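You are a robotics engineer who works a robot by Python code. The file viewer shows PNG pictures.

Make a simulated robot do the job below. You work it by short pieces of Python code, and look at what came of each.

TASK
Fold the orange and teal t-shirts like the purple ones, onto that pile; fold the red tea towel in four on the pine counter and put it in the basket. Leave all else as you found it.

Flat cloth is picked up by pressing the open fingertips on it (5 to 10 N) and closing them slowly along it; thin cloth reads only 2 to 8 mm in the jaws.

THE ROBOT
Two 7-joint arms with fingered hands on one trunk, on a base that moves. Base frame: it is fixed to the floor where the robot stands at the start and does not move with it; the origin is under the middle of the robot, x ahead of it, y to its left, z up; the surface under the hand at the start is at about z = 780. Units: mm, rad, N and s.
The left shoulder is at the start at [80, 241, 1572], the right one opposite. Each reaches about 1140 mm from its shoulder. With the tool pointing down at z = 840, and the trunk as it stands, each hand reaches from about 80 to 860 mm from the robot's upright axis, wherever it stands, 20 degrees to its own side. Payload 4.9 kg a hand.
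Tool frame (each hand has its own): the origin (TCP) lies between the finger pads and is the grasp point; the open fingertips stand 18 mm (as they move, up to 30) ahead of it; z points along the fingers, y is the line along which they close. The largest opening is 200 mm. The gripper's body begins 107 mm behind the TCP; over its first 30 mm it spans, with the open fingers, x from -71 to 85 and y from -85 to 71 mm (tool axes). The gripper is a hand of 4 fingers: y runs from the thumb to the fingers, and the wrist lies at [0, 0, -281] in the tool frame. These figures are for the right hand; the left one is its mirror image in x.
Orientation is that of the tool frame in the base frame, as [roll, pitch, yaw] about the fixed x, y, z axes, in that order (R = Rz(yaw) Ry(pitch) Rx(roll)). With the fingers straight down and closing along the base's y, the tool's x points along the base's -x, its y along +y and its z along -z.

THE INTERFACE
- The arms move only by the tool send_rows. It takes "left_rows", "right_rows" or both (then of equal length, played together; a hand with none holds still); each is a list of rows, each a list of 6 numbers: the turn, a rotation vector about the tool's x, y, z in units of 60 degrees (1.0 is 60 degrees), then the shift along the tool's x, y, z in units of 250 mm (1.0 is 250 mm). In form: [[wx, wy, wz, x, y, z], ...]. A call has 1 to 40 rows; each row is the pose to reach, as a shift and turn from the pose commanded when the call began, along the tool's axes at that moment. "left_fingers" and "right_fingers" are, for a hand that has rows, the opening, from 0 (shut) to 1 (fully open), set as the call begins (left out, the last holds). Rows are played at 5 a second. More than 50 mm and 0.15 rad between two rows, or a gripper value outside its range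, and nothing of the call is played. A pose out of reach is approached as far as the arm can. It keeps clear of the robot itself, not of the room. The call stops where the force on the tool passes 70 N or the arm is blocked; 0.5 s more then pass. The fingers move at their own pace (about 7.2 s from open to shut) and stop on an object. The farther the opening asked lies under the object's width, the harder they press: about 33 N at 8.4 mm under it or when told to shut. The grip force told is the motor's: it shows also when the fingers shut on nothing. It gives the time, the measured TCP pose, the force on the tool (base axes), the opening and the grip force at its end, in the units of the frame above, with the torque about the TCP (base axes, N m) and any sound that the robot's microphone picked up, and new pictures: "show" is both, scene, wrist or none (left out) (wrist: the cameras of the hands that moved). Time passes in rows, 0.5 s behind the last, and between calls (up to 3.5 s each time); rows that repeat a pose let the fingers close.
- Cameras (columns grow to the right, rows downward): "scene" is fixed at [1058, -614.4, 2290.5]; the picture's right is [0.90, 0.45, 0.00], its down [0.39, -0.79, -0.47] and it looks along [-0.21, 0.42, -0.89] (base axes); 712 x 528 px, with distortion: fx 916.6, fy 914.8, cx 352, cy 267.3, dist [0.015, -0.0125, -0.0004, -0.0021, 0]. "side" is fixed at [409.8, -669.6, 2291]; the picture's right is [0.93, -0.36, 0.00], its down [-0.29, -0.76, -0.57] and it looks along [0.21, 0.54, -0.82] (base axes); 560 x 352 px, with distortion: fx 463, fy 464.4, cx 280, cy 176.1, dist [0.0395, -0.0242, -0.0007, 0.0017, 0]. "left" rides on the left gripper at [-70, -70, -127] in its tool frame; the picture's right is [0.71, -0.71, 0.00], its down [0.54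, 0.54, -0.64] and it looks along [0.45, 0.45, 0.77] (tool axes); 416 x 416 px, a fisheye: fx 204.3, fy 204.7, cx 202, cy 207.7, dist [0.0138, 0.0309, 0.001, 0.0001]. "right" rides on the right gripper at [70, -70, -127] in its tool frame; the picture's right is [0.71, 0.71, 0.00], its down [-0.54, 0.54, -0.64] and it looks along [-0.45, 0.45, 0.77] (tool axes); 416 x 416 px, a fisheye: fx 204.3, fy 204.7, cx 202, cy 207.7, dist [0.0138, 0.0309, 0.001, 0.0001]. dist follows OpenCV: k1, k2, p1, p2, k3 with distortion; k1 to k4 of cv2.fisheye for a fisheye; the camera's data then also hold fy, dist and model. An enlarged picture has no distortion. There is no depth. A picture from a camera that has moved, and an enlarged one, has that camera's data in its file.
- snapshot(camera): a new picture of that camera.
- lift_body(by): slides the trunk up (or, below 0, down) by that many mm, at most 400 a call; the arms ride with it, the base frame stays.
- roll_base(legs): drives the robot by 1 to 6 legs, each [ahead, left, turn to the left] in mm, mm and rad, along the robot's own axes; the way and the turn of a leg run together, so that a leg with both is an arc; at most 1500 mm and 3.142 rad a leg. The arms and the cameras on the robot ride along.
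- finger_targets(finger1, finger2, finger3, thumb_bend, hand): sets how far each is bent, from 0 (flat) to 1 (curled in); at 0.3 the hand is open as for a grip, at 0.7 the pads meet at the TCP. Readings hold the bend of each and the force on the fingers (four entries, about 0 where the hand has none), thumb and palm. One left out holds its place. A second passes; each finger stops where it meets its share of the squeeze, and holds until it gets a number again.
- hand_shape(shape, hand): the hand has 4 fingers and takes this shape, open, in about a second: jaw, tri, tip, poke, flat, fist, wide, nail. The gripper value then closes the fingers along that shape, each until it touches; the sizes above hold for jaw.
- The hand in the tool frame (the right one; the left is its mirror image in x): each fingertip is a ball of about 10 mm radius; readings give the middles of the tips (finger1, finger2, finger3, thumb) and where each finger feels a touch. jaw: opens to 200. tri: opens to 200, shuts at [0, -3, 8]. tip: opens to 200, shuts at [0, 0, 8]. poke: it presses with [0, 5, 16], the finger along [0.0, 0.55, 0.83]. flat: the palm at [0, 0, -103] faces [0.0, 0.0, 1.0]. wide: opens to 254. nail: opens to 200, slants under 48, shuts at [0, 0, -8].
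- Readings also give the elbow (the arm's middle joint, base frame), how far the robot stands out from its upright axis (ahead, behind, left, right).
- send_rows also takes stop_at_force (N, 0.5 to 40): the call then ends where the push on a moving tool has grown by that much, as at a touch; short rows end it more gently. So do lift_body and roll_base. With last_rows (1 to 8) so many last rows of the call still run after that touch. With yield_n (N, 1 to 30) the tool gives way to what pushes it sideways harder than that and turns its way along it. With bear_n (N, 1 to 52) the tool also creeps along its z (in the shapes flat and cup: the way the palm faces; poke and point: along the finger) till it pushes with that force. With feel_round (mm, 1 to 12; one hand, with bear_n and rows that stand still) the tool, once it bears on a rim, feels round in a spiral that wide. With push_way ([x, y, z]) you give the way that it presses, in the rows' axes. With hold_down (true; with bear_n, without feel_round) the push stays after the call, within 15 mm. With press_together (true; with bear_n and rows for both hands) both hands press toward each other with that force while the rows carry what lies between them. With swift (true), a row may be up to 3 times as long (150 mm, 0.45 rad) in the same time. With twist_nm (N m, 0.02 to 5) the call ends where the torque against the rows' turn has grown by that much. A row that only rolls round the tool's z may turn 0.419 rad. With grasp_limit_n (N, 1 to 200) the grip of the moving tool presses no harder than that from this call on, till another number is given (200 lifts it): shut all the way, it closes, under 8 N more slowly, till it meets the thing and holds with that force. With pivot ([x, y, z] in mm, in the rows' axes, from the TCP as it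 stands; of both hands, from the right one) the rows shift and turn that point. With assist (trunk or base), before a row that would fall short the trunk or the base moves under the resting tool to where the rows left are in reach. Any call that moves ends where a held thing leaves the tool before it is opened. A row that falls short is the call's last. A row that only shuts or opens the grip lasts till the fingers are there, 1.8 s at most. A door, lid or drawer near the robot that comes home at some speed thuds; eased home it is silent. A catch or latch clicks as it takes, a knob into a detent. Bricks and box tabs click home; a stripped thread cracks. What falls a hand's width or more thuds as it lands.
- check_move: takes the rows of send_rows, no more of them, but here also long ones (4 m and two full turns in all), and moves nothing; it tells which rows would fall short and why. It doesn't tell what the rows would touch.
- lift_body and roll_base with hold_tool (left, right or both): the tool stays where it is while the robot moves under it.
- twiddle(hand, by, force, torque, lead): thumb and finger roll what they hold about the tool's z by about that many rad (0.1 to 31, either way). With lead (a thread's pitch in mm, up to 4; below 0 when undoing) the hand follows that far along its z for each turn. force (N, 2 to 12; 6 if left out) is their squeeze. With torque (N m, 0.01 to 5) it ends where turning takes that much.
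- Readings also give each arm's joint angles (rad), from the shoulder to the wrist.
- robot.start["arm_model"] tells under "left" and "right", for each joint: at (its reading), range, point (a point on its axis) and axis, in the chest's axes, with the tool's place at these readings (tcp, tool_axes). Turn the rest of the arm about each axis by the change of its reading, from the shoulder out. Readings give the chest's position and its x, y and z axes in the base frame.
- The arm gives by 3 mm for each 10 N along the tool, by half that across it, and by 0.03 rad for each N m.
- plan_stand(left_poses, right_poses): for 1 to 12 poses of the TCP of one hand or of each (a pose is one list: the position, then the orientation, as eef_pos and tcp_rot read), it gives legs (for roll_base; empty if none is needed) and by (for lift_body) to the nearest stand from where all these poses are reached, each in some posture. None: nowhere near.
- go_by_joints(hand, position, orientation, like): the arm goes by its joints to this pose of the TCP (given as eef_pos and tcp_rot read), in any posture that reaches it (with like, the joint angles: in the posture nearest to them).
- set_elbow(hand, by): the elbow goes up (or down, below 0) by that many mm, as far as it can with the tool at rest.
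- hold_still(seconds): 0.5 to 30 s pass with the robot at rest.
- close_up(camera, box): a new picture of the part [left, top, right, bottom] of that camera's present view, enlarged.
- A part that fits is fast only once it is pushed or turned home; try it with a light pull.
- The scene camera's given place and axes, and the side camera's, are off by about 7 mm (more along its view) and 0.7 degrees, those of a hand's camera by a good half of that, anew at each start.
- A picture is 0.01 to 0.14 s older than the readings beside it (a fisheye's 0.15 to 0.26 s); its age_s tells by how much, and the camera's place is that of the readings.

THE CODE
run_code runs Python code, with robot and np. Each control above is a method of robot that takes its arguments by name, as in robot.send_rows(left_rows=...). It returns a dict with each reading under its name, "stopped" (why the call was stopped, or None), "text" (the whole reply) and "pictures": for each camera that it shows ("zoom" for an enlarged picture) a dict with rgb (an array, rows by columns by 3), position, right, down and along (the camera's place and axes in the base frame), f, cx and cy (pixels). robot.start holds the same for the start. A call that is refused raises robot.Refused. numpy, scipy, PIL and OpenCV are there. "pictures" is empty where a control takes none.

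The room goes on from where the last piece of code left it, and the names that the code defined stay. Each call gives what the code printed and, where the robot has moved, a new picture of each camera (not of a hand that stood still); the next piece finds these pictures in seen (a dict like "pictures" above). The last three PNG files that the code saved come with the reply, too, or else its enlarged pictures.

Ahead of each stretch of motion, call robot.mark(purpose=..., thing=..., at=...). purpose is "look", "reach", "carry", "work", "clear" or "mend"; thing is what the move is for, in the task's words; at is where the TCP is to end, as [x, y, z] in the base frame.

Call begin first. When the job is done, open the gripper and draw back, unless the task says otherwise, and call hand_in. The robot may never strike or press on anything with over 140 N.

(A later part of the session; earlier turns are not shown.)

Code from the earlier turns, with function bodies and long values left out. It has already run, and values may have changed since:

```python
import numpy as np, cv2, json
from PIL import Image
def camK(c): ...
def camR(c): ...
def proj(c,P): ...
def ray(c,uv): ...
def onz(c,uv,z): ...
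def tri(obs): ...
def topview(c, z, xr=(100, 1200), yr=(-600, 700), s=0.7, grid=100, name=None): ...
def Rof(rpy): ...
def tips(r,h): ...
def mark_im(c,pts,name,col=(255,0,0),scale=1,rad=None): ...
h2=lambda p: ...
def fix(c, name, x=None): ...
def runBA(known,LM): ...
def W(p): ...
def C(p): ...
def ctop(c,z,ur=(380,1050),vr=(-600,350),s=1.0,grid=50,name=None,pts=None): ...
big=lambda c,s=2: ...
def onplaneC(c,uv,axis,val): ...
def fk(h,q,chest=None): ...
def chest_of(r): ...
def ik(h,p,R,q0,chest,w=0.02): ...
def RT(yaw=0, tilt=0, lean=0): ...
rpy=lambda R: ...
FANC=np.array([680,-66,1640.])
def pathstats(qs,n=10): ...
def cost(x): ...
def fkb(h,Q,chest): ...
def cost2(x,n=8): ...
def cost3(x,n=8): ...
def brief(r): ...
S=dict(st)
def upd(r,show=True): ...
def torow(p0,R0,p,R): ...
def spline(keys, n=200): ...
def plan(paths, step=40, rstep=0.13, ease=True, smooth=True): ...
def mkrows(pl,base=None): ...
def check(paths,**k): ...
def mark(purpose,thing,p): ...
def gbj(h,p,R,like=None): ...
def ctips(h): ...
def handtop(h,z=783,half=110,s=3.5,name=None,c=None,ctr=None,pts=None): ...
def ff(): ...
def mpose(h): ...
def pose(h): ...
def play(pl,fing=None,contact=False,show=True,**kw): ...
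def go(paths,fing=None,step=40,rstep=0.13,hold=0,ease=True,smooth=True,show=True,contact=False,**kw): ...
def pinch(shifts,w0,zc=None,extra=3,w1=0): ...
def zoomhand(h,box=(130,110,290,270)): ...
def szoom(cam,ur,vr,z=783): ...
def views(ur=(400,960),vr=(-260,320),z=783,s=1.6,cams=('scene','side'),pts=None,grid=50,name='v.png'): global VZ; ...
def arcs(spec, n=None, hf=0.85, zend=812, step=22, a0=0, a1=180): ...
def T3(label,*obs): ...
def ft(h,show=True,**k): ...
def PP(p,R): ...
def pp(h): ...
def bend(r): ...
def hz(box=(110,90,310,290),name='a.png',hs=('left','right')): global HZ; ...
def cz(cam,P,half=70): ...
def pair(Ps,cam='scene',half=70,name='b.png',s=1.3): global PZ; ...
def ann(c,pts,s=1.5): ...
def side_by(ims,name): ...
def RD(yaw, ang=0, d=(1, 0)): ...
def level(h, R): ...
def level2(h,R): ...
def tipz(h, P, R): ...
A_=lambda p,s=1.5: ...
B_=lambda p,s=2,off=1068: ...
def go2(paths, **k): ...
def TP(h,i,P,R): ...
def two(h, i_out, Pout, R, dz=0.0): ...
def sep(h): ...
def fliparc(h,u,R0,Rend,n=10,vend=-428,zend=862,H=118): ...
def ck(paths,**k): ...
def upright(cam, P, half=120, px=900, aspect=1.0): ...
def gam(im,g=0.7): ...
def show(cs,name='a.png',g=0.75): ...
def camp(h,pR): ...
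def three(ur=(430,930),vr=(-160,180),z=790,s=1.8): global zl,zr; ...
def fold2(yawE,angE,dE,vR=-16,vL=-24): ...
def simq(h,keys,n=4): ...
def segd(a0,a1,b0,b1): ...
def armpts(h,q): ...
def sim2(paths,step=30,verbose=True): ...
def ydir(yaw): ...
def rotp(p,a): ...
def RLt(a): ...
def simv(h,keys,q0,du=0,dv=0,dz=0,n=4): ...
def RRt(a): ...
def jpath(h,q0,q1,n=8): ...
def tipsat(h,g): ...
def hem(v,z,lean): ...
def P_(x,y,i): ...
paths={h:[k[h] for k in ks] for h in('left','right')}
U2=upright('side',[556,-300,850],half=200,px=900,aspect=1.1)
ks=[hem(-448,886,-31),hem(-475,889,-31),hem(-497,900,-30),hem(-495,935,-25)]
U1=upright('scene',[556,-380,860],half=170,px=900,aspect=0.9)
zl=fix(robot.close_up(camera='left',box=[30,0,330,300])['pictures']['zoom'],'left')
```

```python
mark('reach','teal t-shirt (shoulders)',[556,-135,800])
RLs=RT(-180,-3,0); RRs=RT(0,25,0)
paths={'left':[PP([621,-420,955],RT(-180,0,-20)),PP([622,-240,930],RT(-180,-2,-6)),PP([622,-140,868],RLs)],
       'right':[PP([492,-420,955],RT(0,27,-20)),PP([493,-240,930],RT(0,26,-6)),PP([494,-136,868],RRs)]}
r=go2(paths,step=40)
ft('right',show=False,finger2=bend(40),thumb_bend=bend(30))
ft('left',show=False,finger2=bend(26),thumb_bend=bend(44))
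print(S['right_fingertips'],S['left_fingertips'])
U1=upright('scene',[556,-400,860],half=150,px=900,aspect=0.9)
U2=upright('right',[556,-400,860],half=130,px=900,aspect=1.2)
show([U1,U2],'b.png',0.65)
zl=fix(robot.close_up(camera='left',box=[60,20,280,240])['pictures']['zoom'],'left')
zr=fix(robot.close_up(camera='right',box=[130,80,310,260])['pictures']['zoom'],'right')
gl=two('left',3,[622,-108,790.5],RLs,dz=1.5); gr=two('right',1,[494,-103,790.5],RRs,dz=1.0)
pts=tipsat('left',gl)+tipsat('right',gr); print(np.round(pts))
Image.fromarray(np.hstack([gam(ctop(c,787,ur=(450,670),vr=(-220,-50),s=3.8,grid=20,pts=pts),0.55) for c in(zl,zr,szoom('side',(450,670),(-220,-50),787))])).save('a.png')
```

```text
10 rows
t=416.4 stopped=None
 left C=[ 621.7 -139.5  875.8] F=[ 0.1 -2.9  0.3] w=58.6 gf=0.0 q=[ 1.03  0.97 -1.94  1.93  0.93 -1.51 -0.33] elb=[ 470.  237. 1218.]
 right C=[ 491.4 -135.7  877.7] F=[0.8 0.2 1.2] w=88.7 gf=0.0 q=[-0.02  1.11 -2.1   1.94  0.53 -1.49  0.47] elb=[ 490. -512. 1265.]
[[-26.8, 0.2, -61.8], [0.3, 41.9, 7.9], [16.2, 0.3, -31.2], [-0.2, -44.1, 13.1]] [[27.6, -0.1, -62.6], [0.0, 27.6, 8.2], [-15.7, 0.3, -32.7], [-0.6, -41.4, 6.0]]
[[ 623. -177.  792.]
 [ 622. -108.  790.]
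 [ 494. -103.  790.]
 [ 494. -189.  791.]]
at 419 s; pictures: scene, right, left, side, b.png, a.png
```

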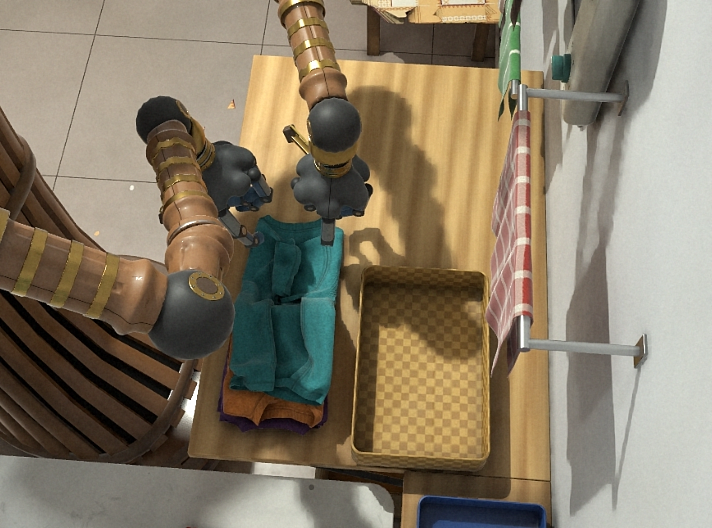

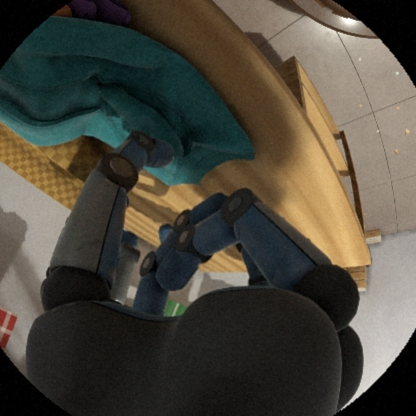

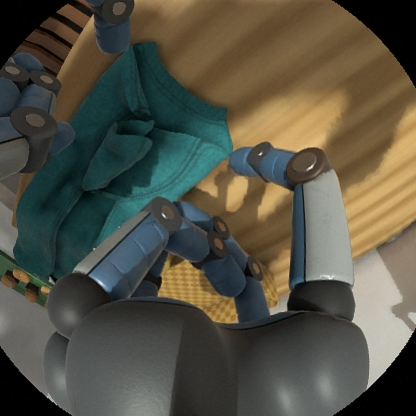

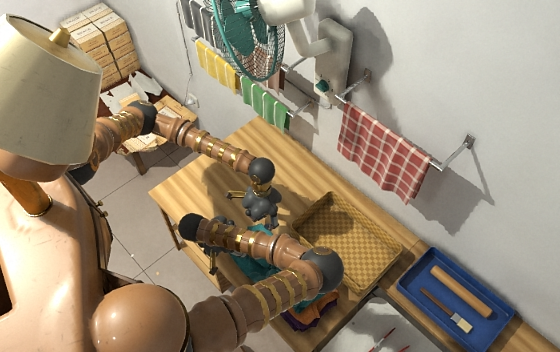

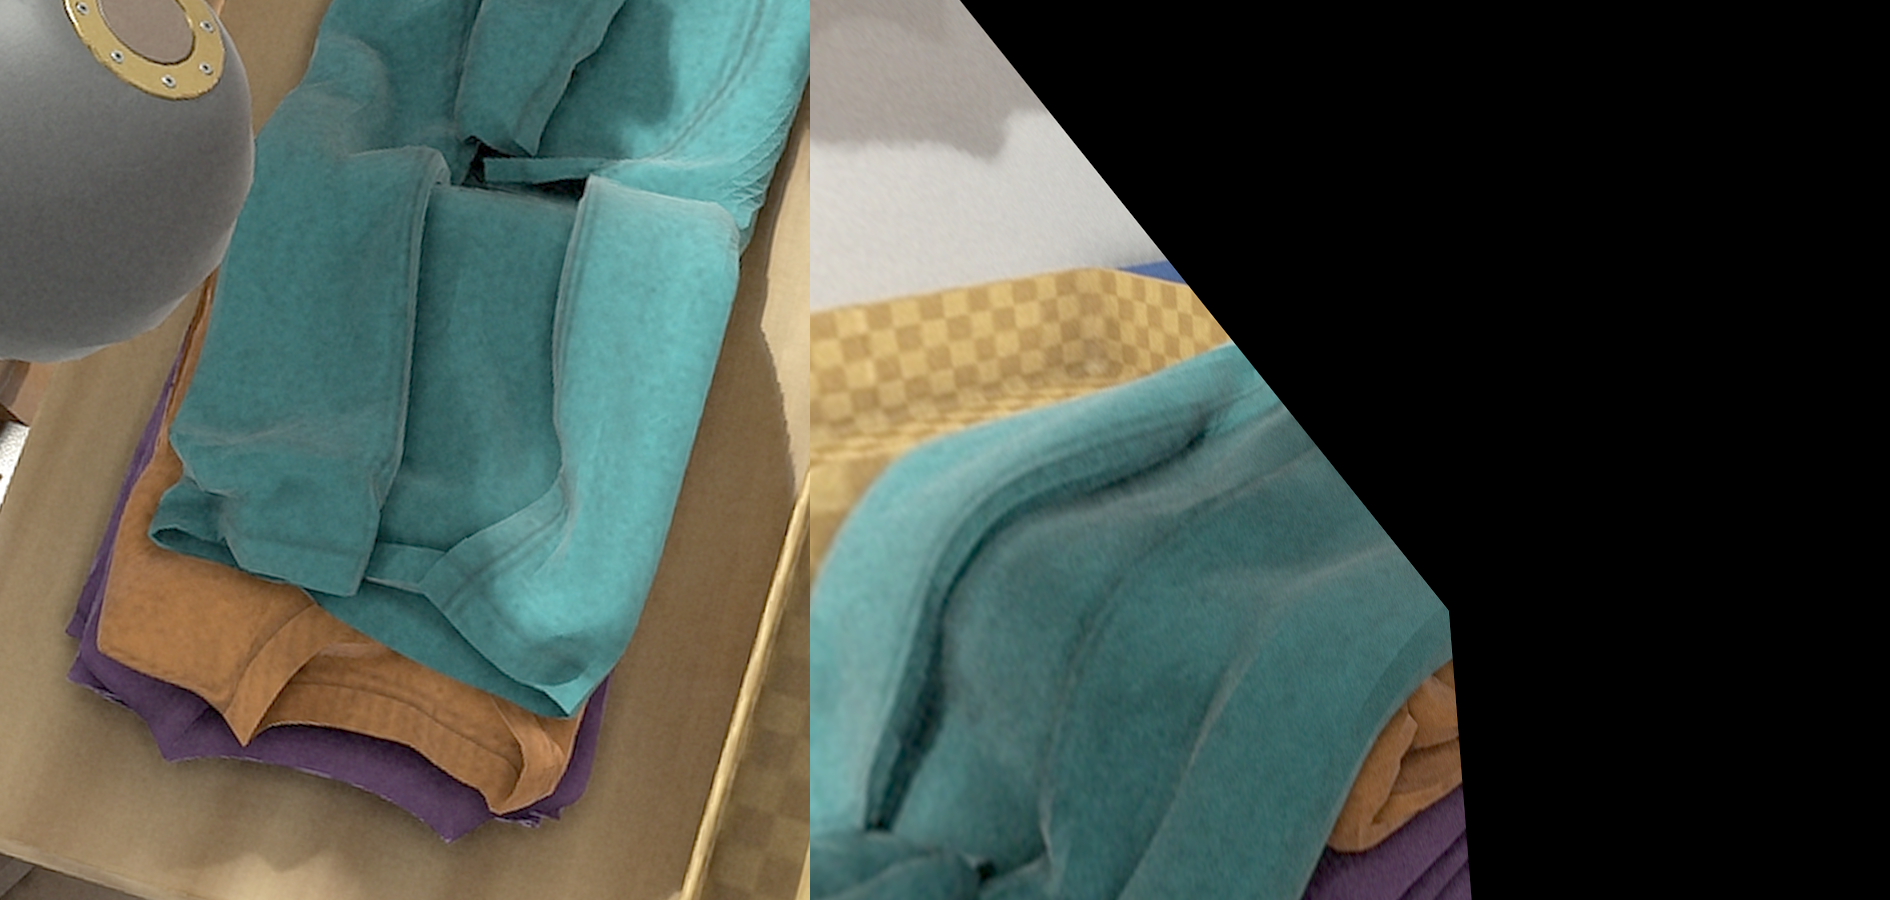

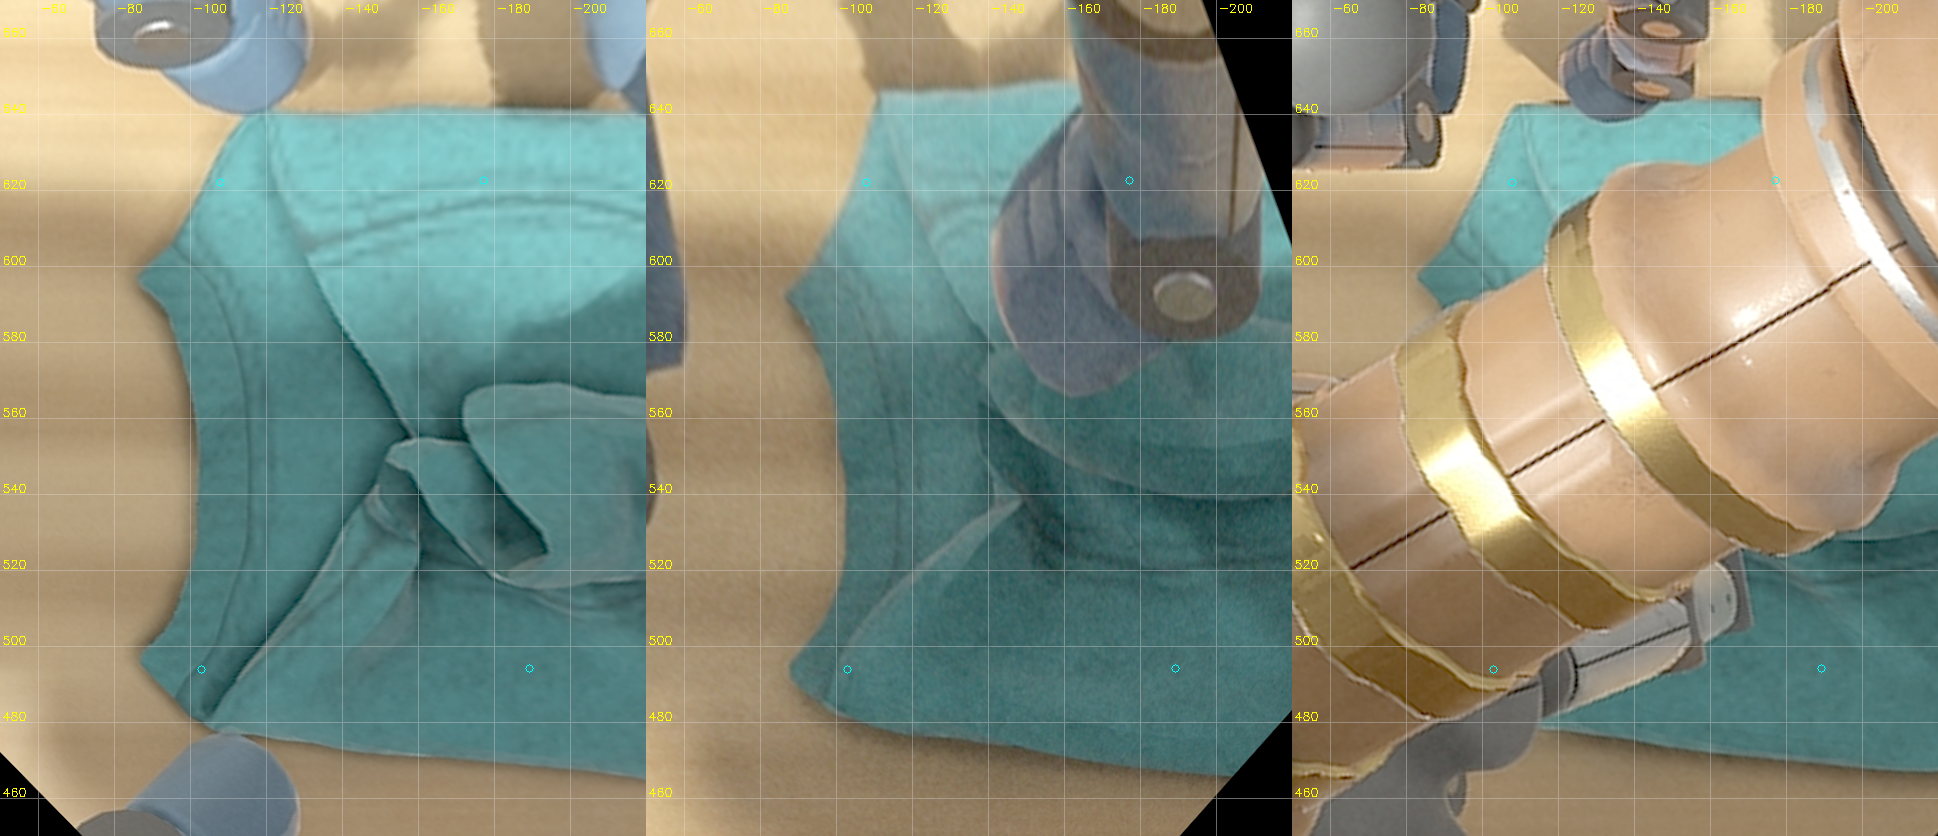

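```python
print(S['right_bend'])
ft('right',thumb_bend=bend(26))
```

```text
[1.0, 0.57, 0.88, 0.3]
t 420.2 right [[-26.8, 0.2, -61.8], [0.3, 41.9, 7.9], [16.2, 0.3, -31.2], [0.1, -25.4, 6.6]] [1.0, 0.57, 0.88, 0.64] [0.0, 0.0, 0.1, 0.0, 0.0, 0.0] gf 0.1 w 62.3 F [1.2 0.7 1.2] z 877.7
at 420 s; pictures: scene, right, side
```

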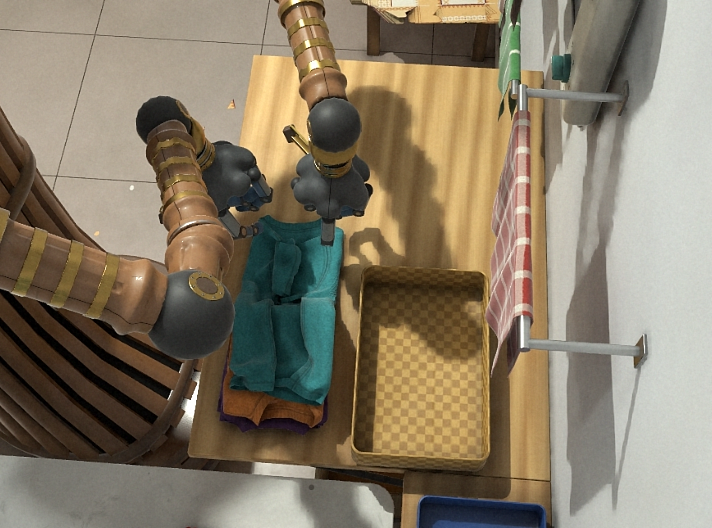

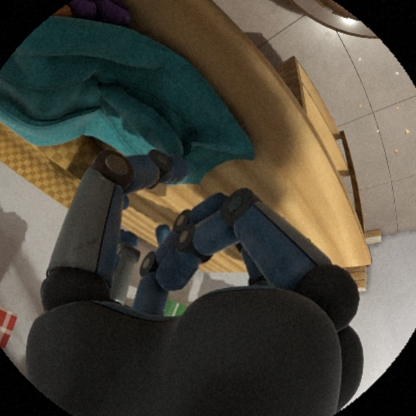

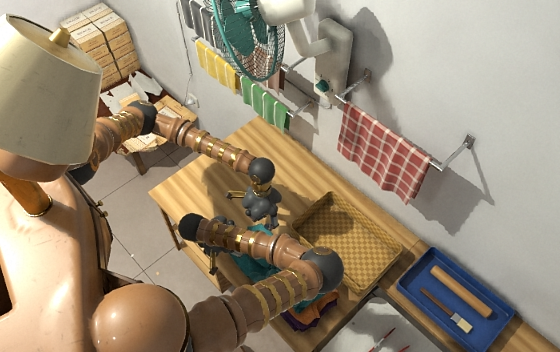

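```python
gl=two('left',3,[620,-113,790.3],RLs,dz=1.5); gr=two('right',1,[494,-104,790.5],RRs,dz=1.0)
paths={'left':[(gl[0]+[0,0,24],gl[1]),gl],'right':[(gr[0]+[0,0,24],gr[1]),gr]}
r=go2(paths,step=24,hold=1,contact=True)
print(ctips('left')[[1,3]],ctips('right')[[1,3]])
hz(box=(110,90,310,290))
```

```text
5 rows
t=421.7 stopped=None
 left C=[ 619.8 -153.1  800. ] F=[-1.9 -1.2  6.9] w=68.5 gf=0.1 q=[ 1.04  0.89 -2.    1.78  0.87 -1.36 -0.4 ] elb=[ 451.  220. 1186.]
 right C=[ 491.3 -145.6  799.2] F=[ 1.5 -0.1 11.2] w=60.1 gf=0.0 q=[-0.03  1.04 -2.19  1.79  0.44 -1.37  0.49] elb=[ 472. -508. 1234.]
[[ 619.34778428 -181.23920325  793.56718813]
 [ 619.12765775 -113.66036321  793.11782988]] [[ 494.61070828 -104.19982269  793.73637139]
 [ 493.19768743 -168.10976864  794.52515578]]
at 422 s; pictures: scene, right, left, side, a.png
```

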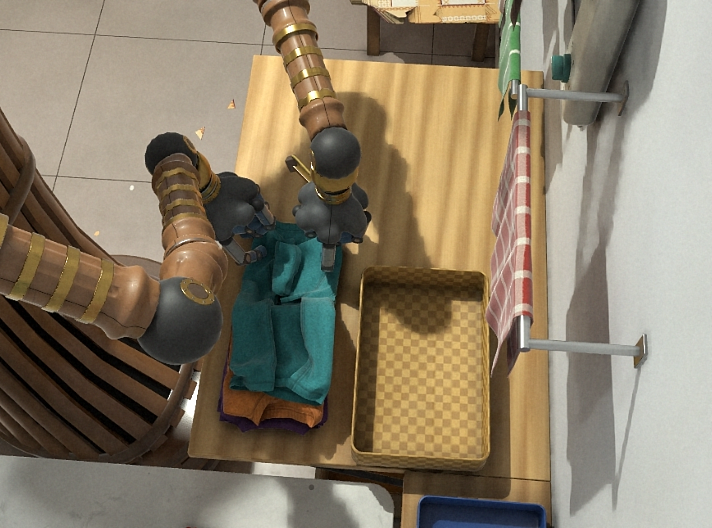

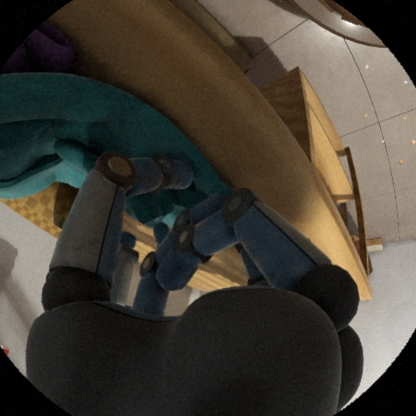

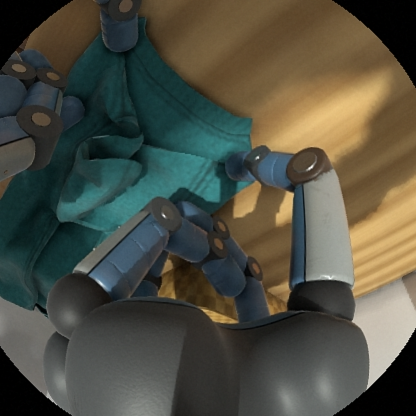

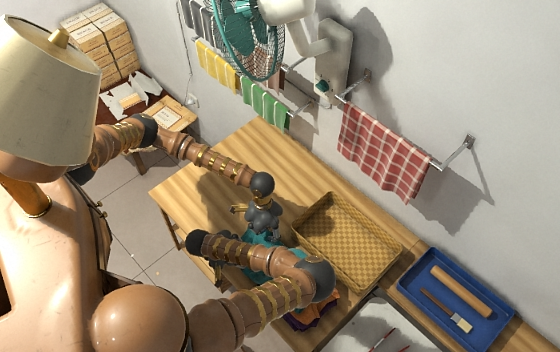

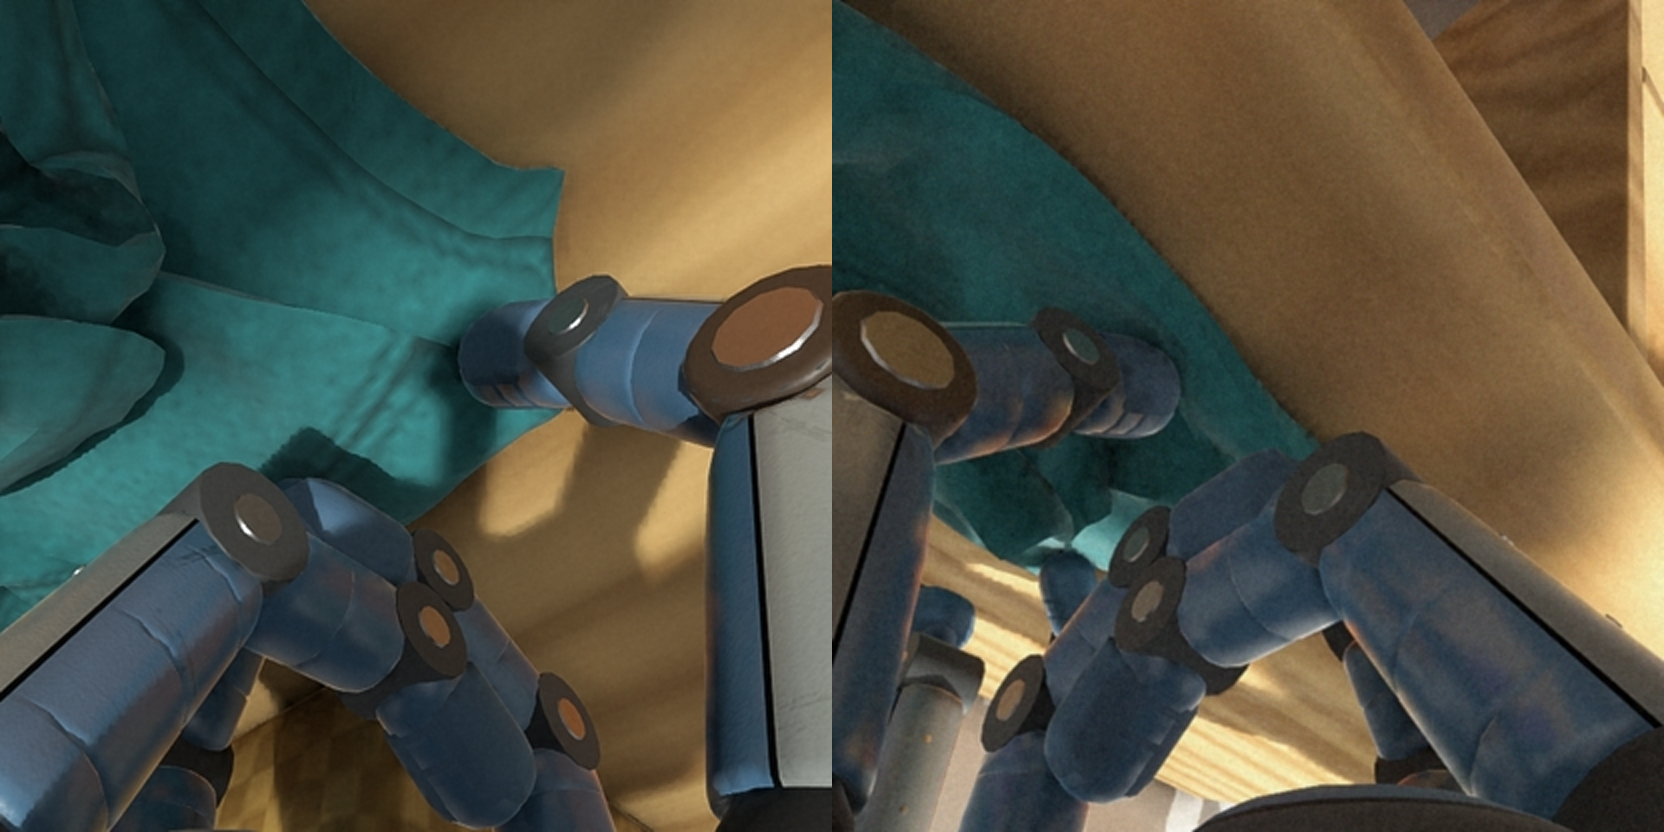

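```python
mark('work','teal t-shirt (fold chest over onto the pile)',[556,-428,905])
ft('right',finger2=0.76,thumb_bend=0.72)
ft('left',finger2=0.72,thumb_bend=0.76)
upd(robot.hold_still(seconds=0.5),False)
print(sep('left'),sep('right'))
def sh(v,z,lean,tl=0,tr=27,dv=-4): return {'left':PP([620,v+dv,z],RT(-180,tl,lean)),'right':PP([493,v-dv,z],RT(0,tr,lean))}
if min(sep('left'),sep('right'))>16.5:
    ks=[sh(-158,830,0,-2,26),sh(-176,900,2),sh(-218,968,8,3,29),sh(-285,1008,16,6,31)]
    r=go({h:[k[h] for k in ks] for h in('left','right')},step=26,hold=1)
    print(sep('left'),sep('right'))
U1=upright('scene',[556,-330,900],half=170,px=900,aspect=1.0)
U2=upright('side',[556,-300,900],half=170,px=900,aspect=1.0)
show([U1,U2],'b.png',0.65)
hz(box=(50,20,330,300))
```

```text
t 423.0 right [[-26.8, 0.2, -61.8], [-3.1, 19.2, 7.9], [16.2, 0.3, -31.2], [-0.3, -3.7, 3.3]] [1.0, 0.66, 0.88, 0.73] [0.0, 0.0, 0.0, 0.0, 0.1, 0.0] gf 0.2 w 55.8 F [0.4 0.5 8. ] z 798.9
t 424.2 left [[27.6, -0.1, -62.6], [-1.1, 15.1, 9.1], [-15.7, 0.3, -32.7], [0.0, -7.0, 6.0]] [1.0, 0.68, 0.89, 0.71] [0.0, 0.1, 0.1, 0.1, 0.0, 0.1] gf 0.1 w 59.2 F [ 0.1 -2.1 10.4] z 801.7
21.5 22.9
12 rows
t=427.8 stopped=None
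 left C=[ 619.7 -292.4 1016.5] F=[-1.1 -0.2  0.9] w=57.4 gf=0.0 q=[ 0.4   1.29 -1.8   1.9   1.18 -1.75  0.2 ] elb=[ 624.   39. 1349.]
 right C=[ 487.7 -283.8 1014.5] F=[ 0.3 -1.1  1.5] w=57.7 gf=0.1 q=[ 0.5   1.42 -2.28  2.48  0.26 -1.26  0.48] elb=[ 451. -736. 1385.]
19.7 21.0
at 429 s; pictures: scene, right, left, side, b.png, a.png
```

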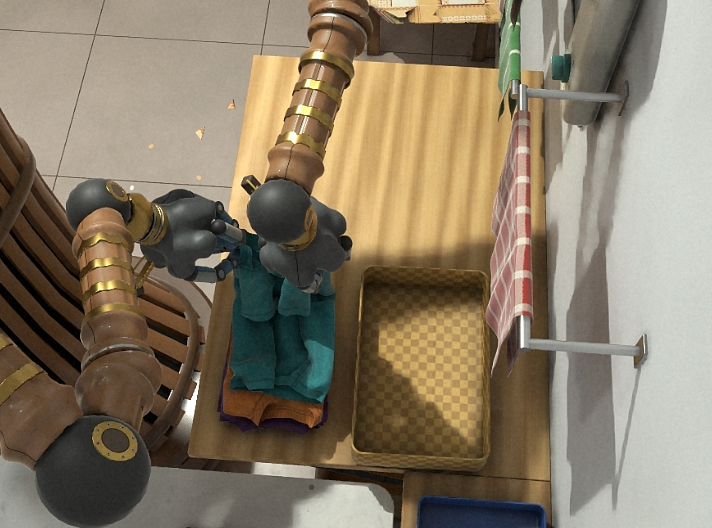

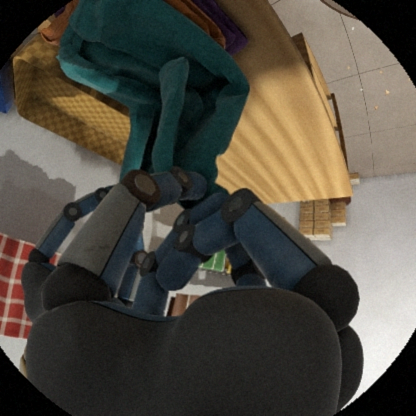

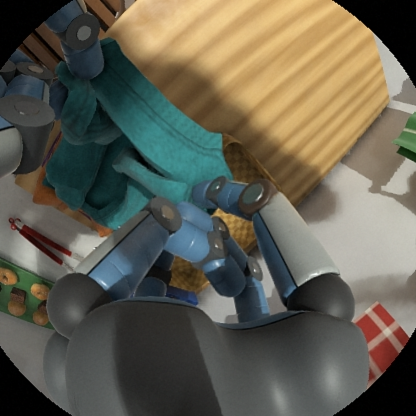

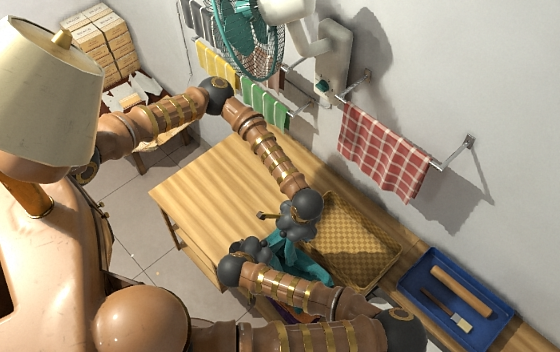

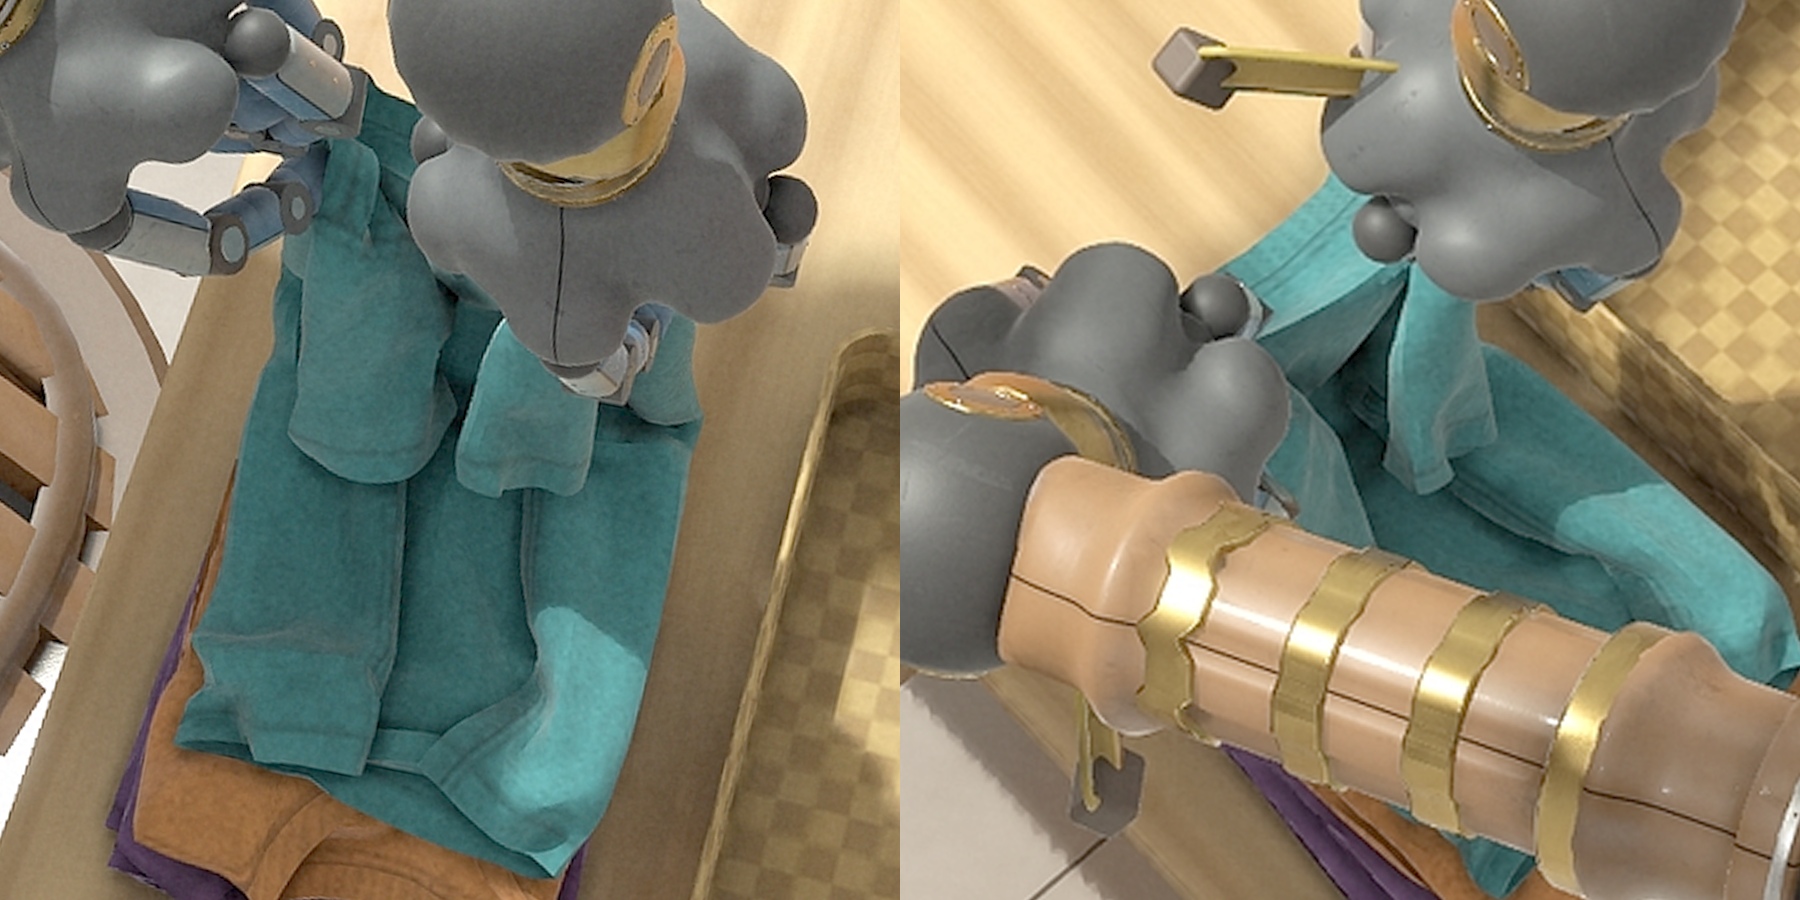

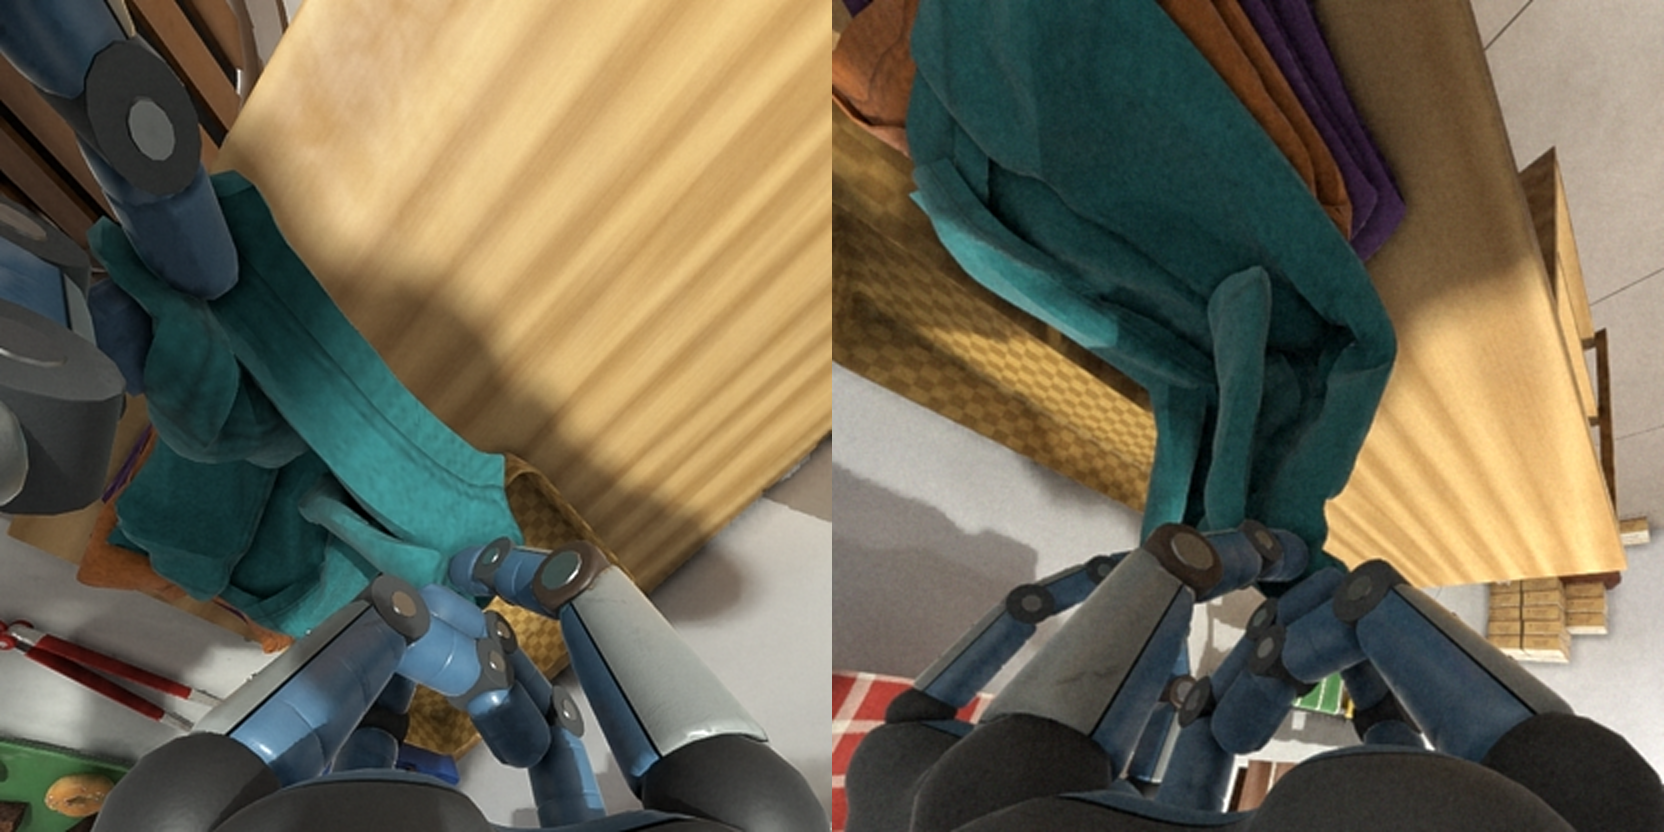

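```python
ks=[sh(-350,998,24,9,32),sh(-400,962,31,12,33),sh(-420,930,36,13,33),sh(-428,912,39,14,33)]
paths={h:[k[h] for k in ks] for h in('left','right')}
print(ck(paths,step=22)); sim2(paths,step=30); print([np.round(camp('right',x)) for x in paths['right']])
```

```text
9 rows: every row is in reach
0 [[231, 226], [231, 173]] {'left': ([1.8, 1.2, -1.8, 0.2], np.float64(0.0), [626, 3, 1349]), 'right': ([2.5, 0.2, -1.1, 0.5], np.float64(0.0), [429, -770, 1399])}
2 [[224, 213], [224, 166]] {'left': ([1.6, 1.2, -1.8, 0.2], np.float64(0.0), [617, -86, 1346]), 'right': ([2.5, 0.0, -0.8, 0.4], np.float64(0.0), [357, -839, 1422])}
4 [[211, 200], [211, 159]] {'left': ([1.3, 1.2, -1.9, 0.2], np.float64(0.0), [584, -173, 1328]), 'right': ([2.3, -0.2, -0.5, 0.4], np.float64(0.0), [279, -881, 1404])}
6 [[197, 187], [197, 154]] {'left': ([1.0, 1.2, -1.9, 0.1], np.float64(0.0), [537, -238, 1304]), 'right': ([2.1, -0.3, -0.2, 0.4], np.float64(0.0), [228, -891, 1365])}
[array([ 383., -465., 1041.]), array([ 391., -526.,  991.]), array([ 397., -552.,  949.]), array([ 401., -563.,  925.])]
at 431 s; pictures: scene, side
```

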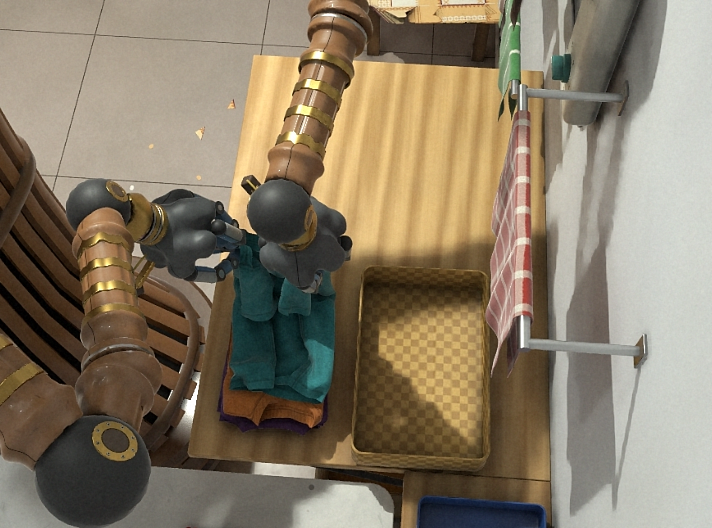

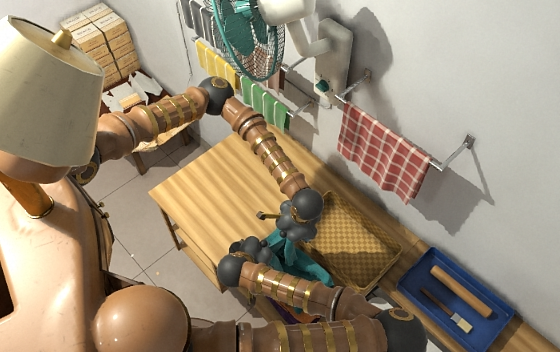

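```python
print(FANC, C(np.array(FANC[:3])) if np.ndim(FANC)==1 else None)
z1=fix(robot.close_up(camera='side',box=[150,0,390,150])['pictures']['zoom'],'side')
Image.fromarray(gam(big(z1,2))).save('a.png')
for P in([624,39,1349],[624,39,1420]): print(proj(z1,W(P))*2)
```

```text
[ 680.  -66. 1640.] [ 603.33443674 -320.53635901 1640.        ]
[294.59136855 443.1183501 ]
[279.12895002 354.74929078]
at 431 s; pictures: a.png
```

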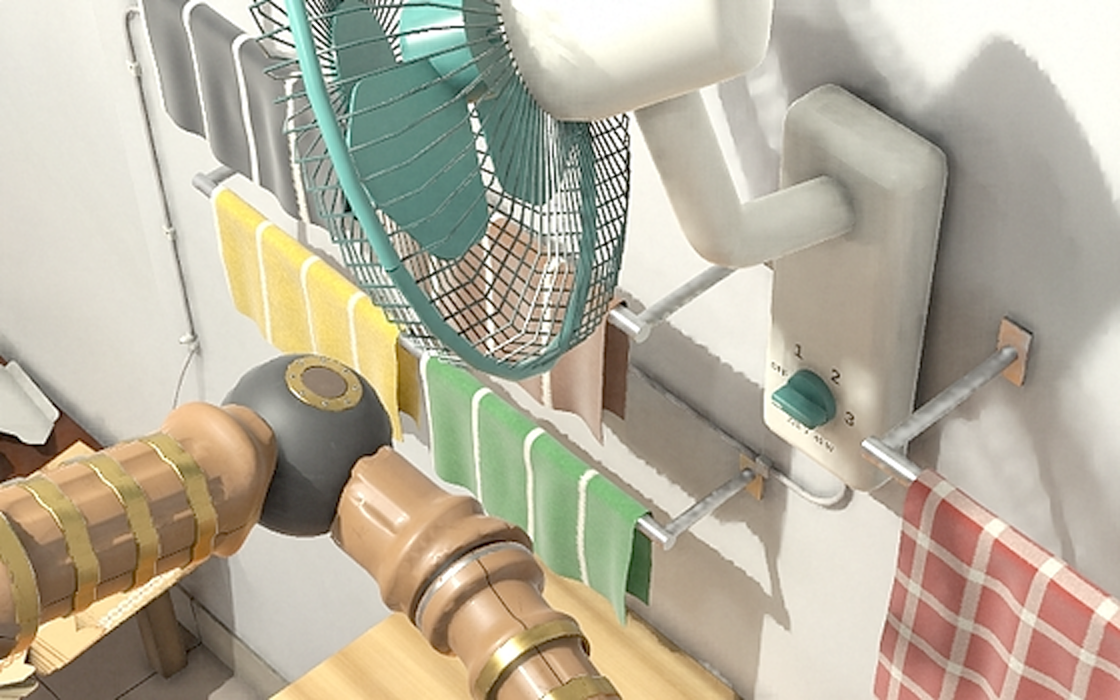

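```python
r=upd(robot.set_elbow(hand='left',by=-70))
print(ck(paths,step=22)); sim2(paths,step=30)
```

```text
t=431.6 stopped=None
 left C=[ 619.3 -292.8 1016.1] F=[-0.8 -0.5  1.3] w=57.4 gf=0.1 q=[ 0.44  1.1  -1.66  1.9   1.02 -1.93  0.1 ] elb=[ 593.   46. 1274.]
 right C=[ 487.4 -284.3 1014.3] F=[-0.  -1.6  2.2] w=57.7 gf=0.0 q=[ 0.5   1.42 -2.29  2.48  0.25 -1.26  0.48] elb=[ 451. -736. 1386.]
9 rows: every row is in reach
0 [[232, 224], [232, 173]] {'left': ([1.8, 1.0, -2.0, 0.1], np.float64(0.0), [596, 11, 1279]), 'right': ([2.5, 0.2, -1.1, 0.5], np.float64(0.0), [428, -771, 1399])}
2 [[224, 211], [224, 166]] {'left': ([1.6, 1.0, -2.0, 0.2], np.float64(0.0), [594, -75, 1285]), 'right': ([2.5, 0.0, -0.8, 0.4], np.float64(0.0), [357, -840, 1422])}
4 [[211, 198], [211, 159]] {'left': ([1.3, 1.0, -2.0, 0.1], np.float64(0.0), [567, -160, 1281]), 'right': ([2.3, -0.2, -0.5, 0.4], np.float64(0.0), [280, -881, 1404])}
6 [[197, 185], [197, 154]] {'left': ([1.0, 1.0, -1.9, 0.1], np.float64(0.0), [527, -226, 1272]), 'right': ([2.1, -0.3, -0.2, 0.4], np.float64(0.0), [229, -892, 1365])}
at 432 s; pictures: scene, side
```

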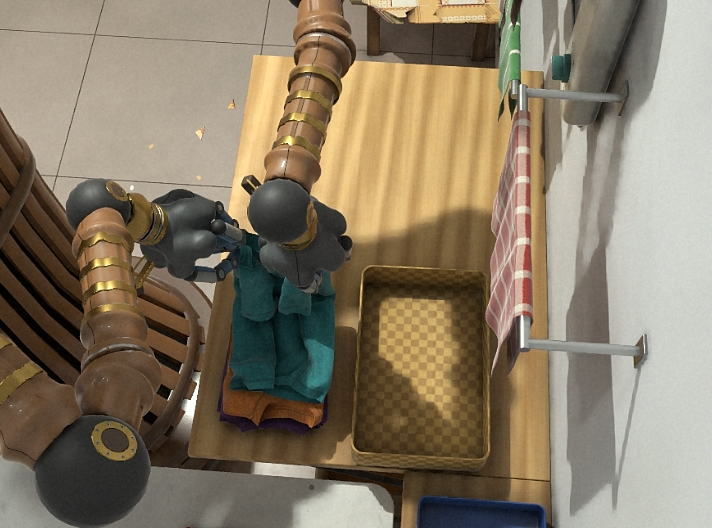

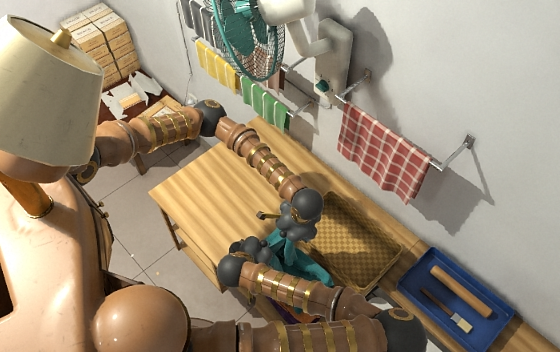

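```python
ks=[sh(-350,996,17,10,32),sh(-400,960,24,13,33),sh(-421,930,31,14,33),sh(-429,914,36,14,33)]
paths={h:[k[h] for k in ks] for h in('left','right')}
r=go(paths,step=20,hold=1)
print(sep('left'),sep('right'))
U1=upright('scene',[556,-400,880],half=170,px=900,aspect=1.0)
U2=upright('side',[556,-370,880],half=170,px=900,aspect=1.0)
show([U1,U2],'b.png',0.65)
hz(box=(50,20,330,300))
```

```text
11 rows
t=434.6 stopped=None
 left C=[ 619.8 -437.1  920. ] F=[-0.8 -3.9  0.7] w=57.0 gf=0.0 q=[-0.24  1.21 -1.84  1.11  1.19 -1.82  0.18] elb=[ 552. -219. 1311.]
 right C=[ 490.9 -429.8  919.8] F=[1.  0.5 1.4] w=57.7 gf=0.0 q=[ 1.08  1.42 -2.56  2.19 -0.3  -0.29  0.42] elb=[ 244. -887. 1378.]
19.7 21.0
at 435 s; pictures: scene, right, left, side, b.png, a.png
```

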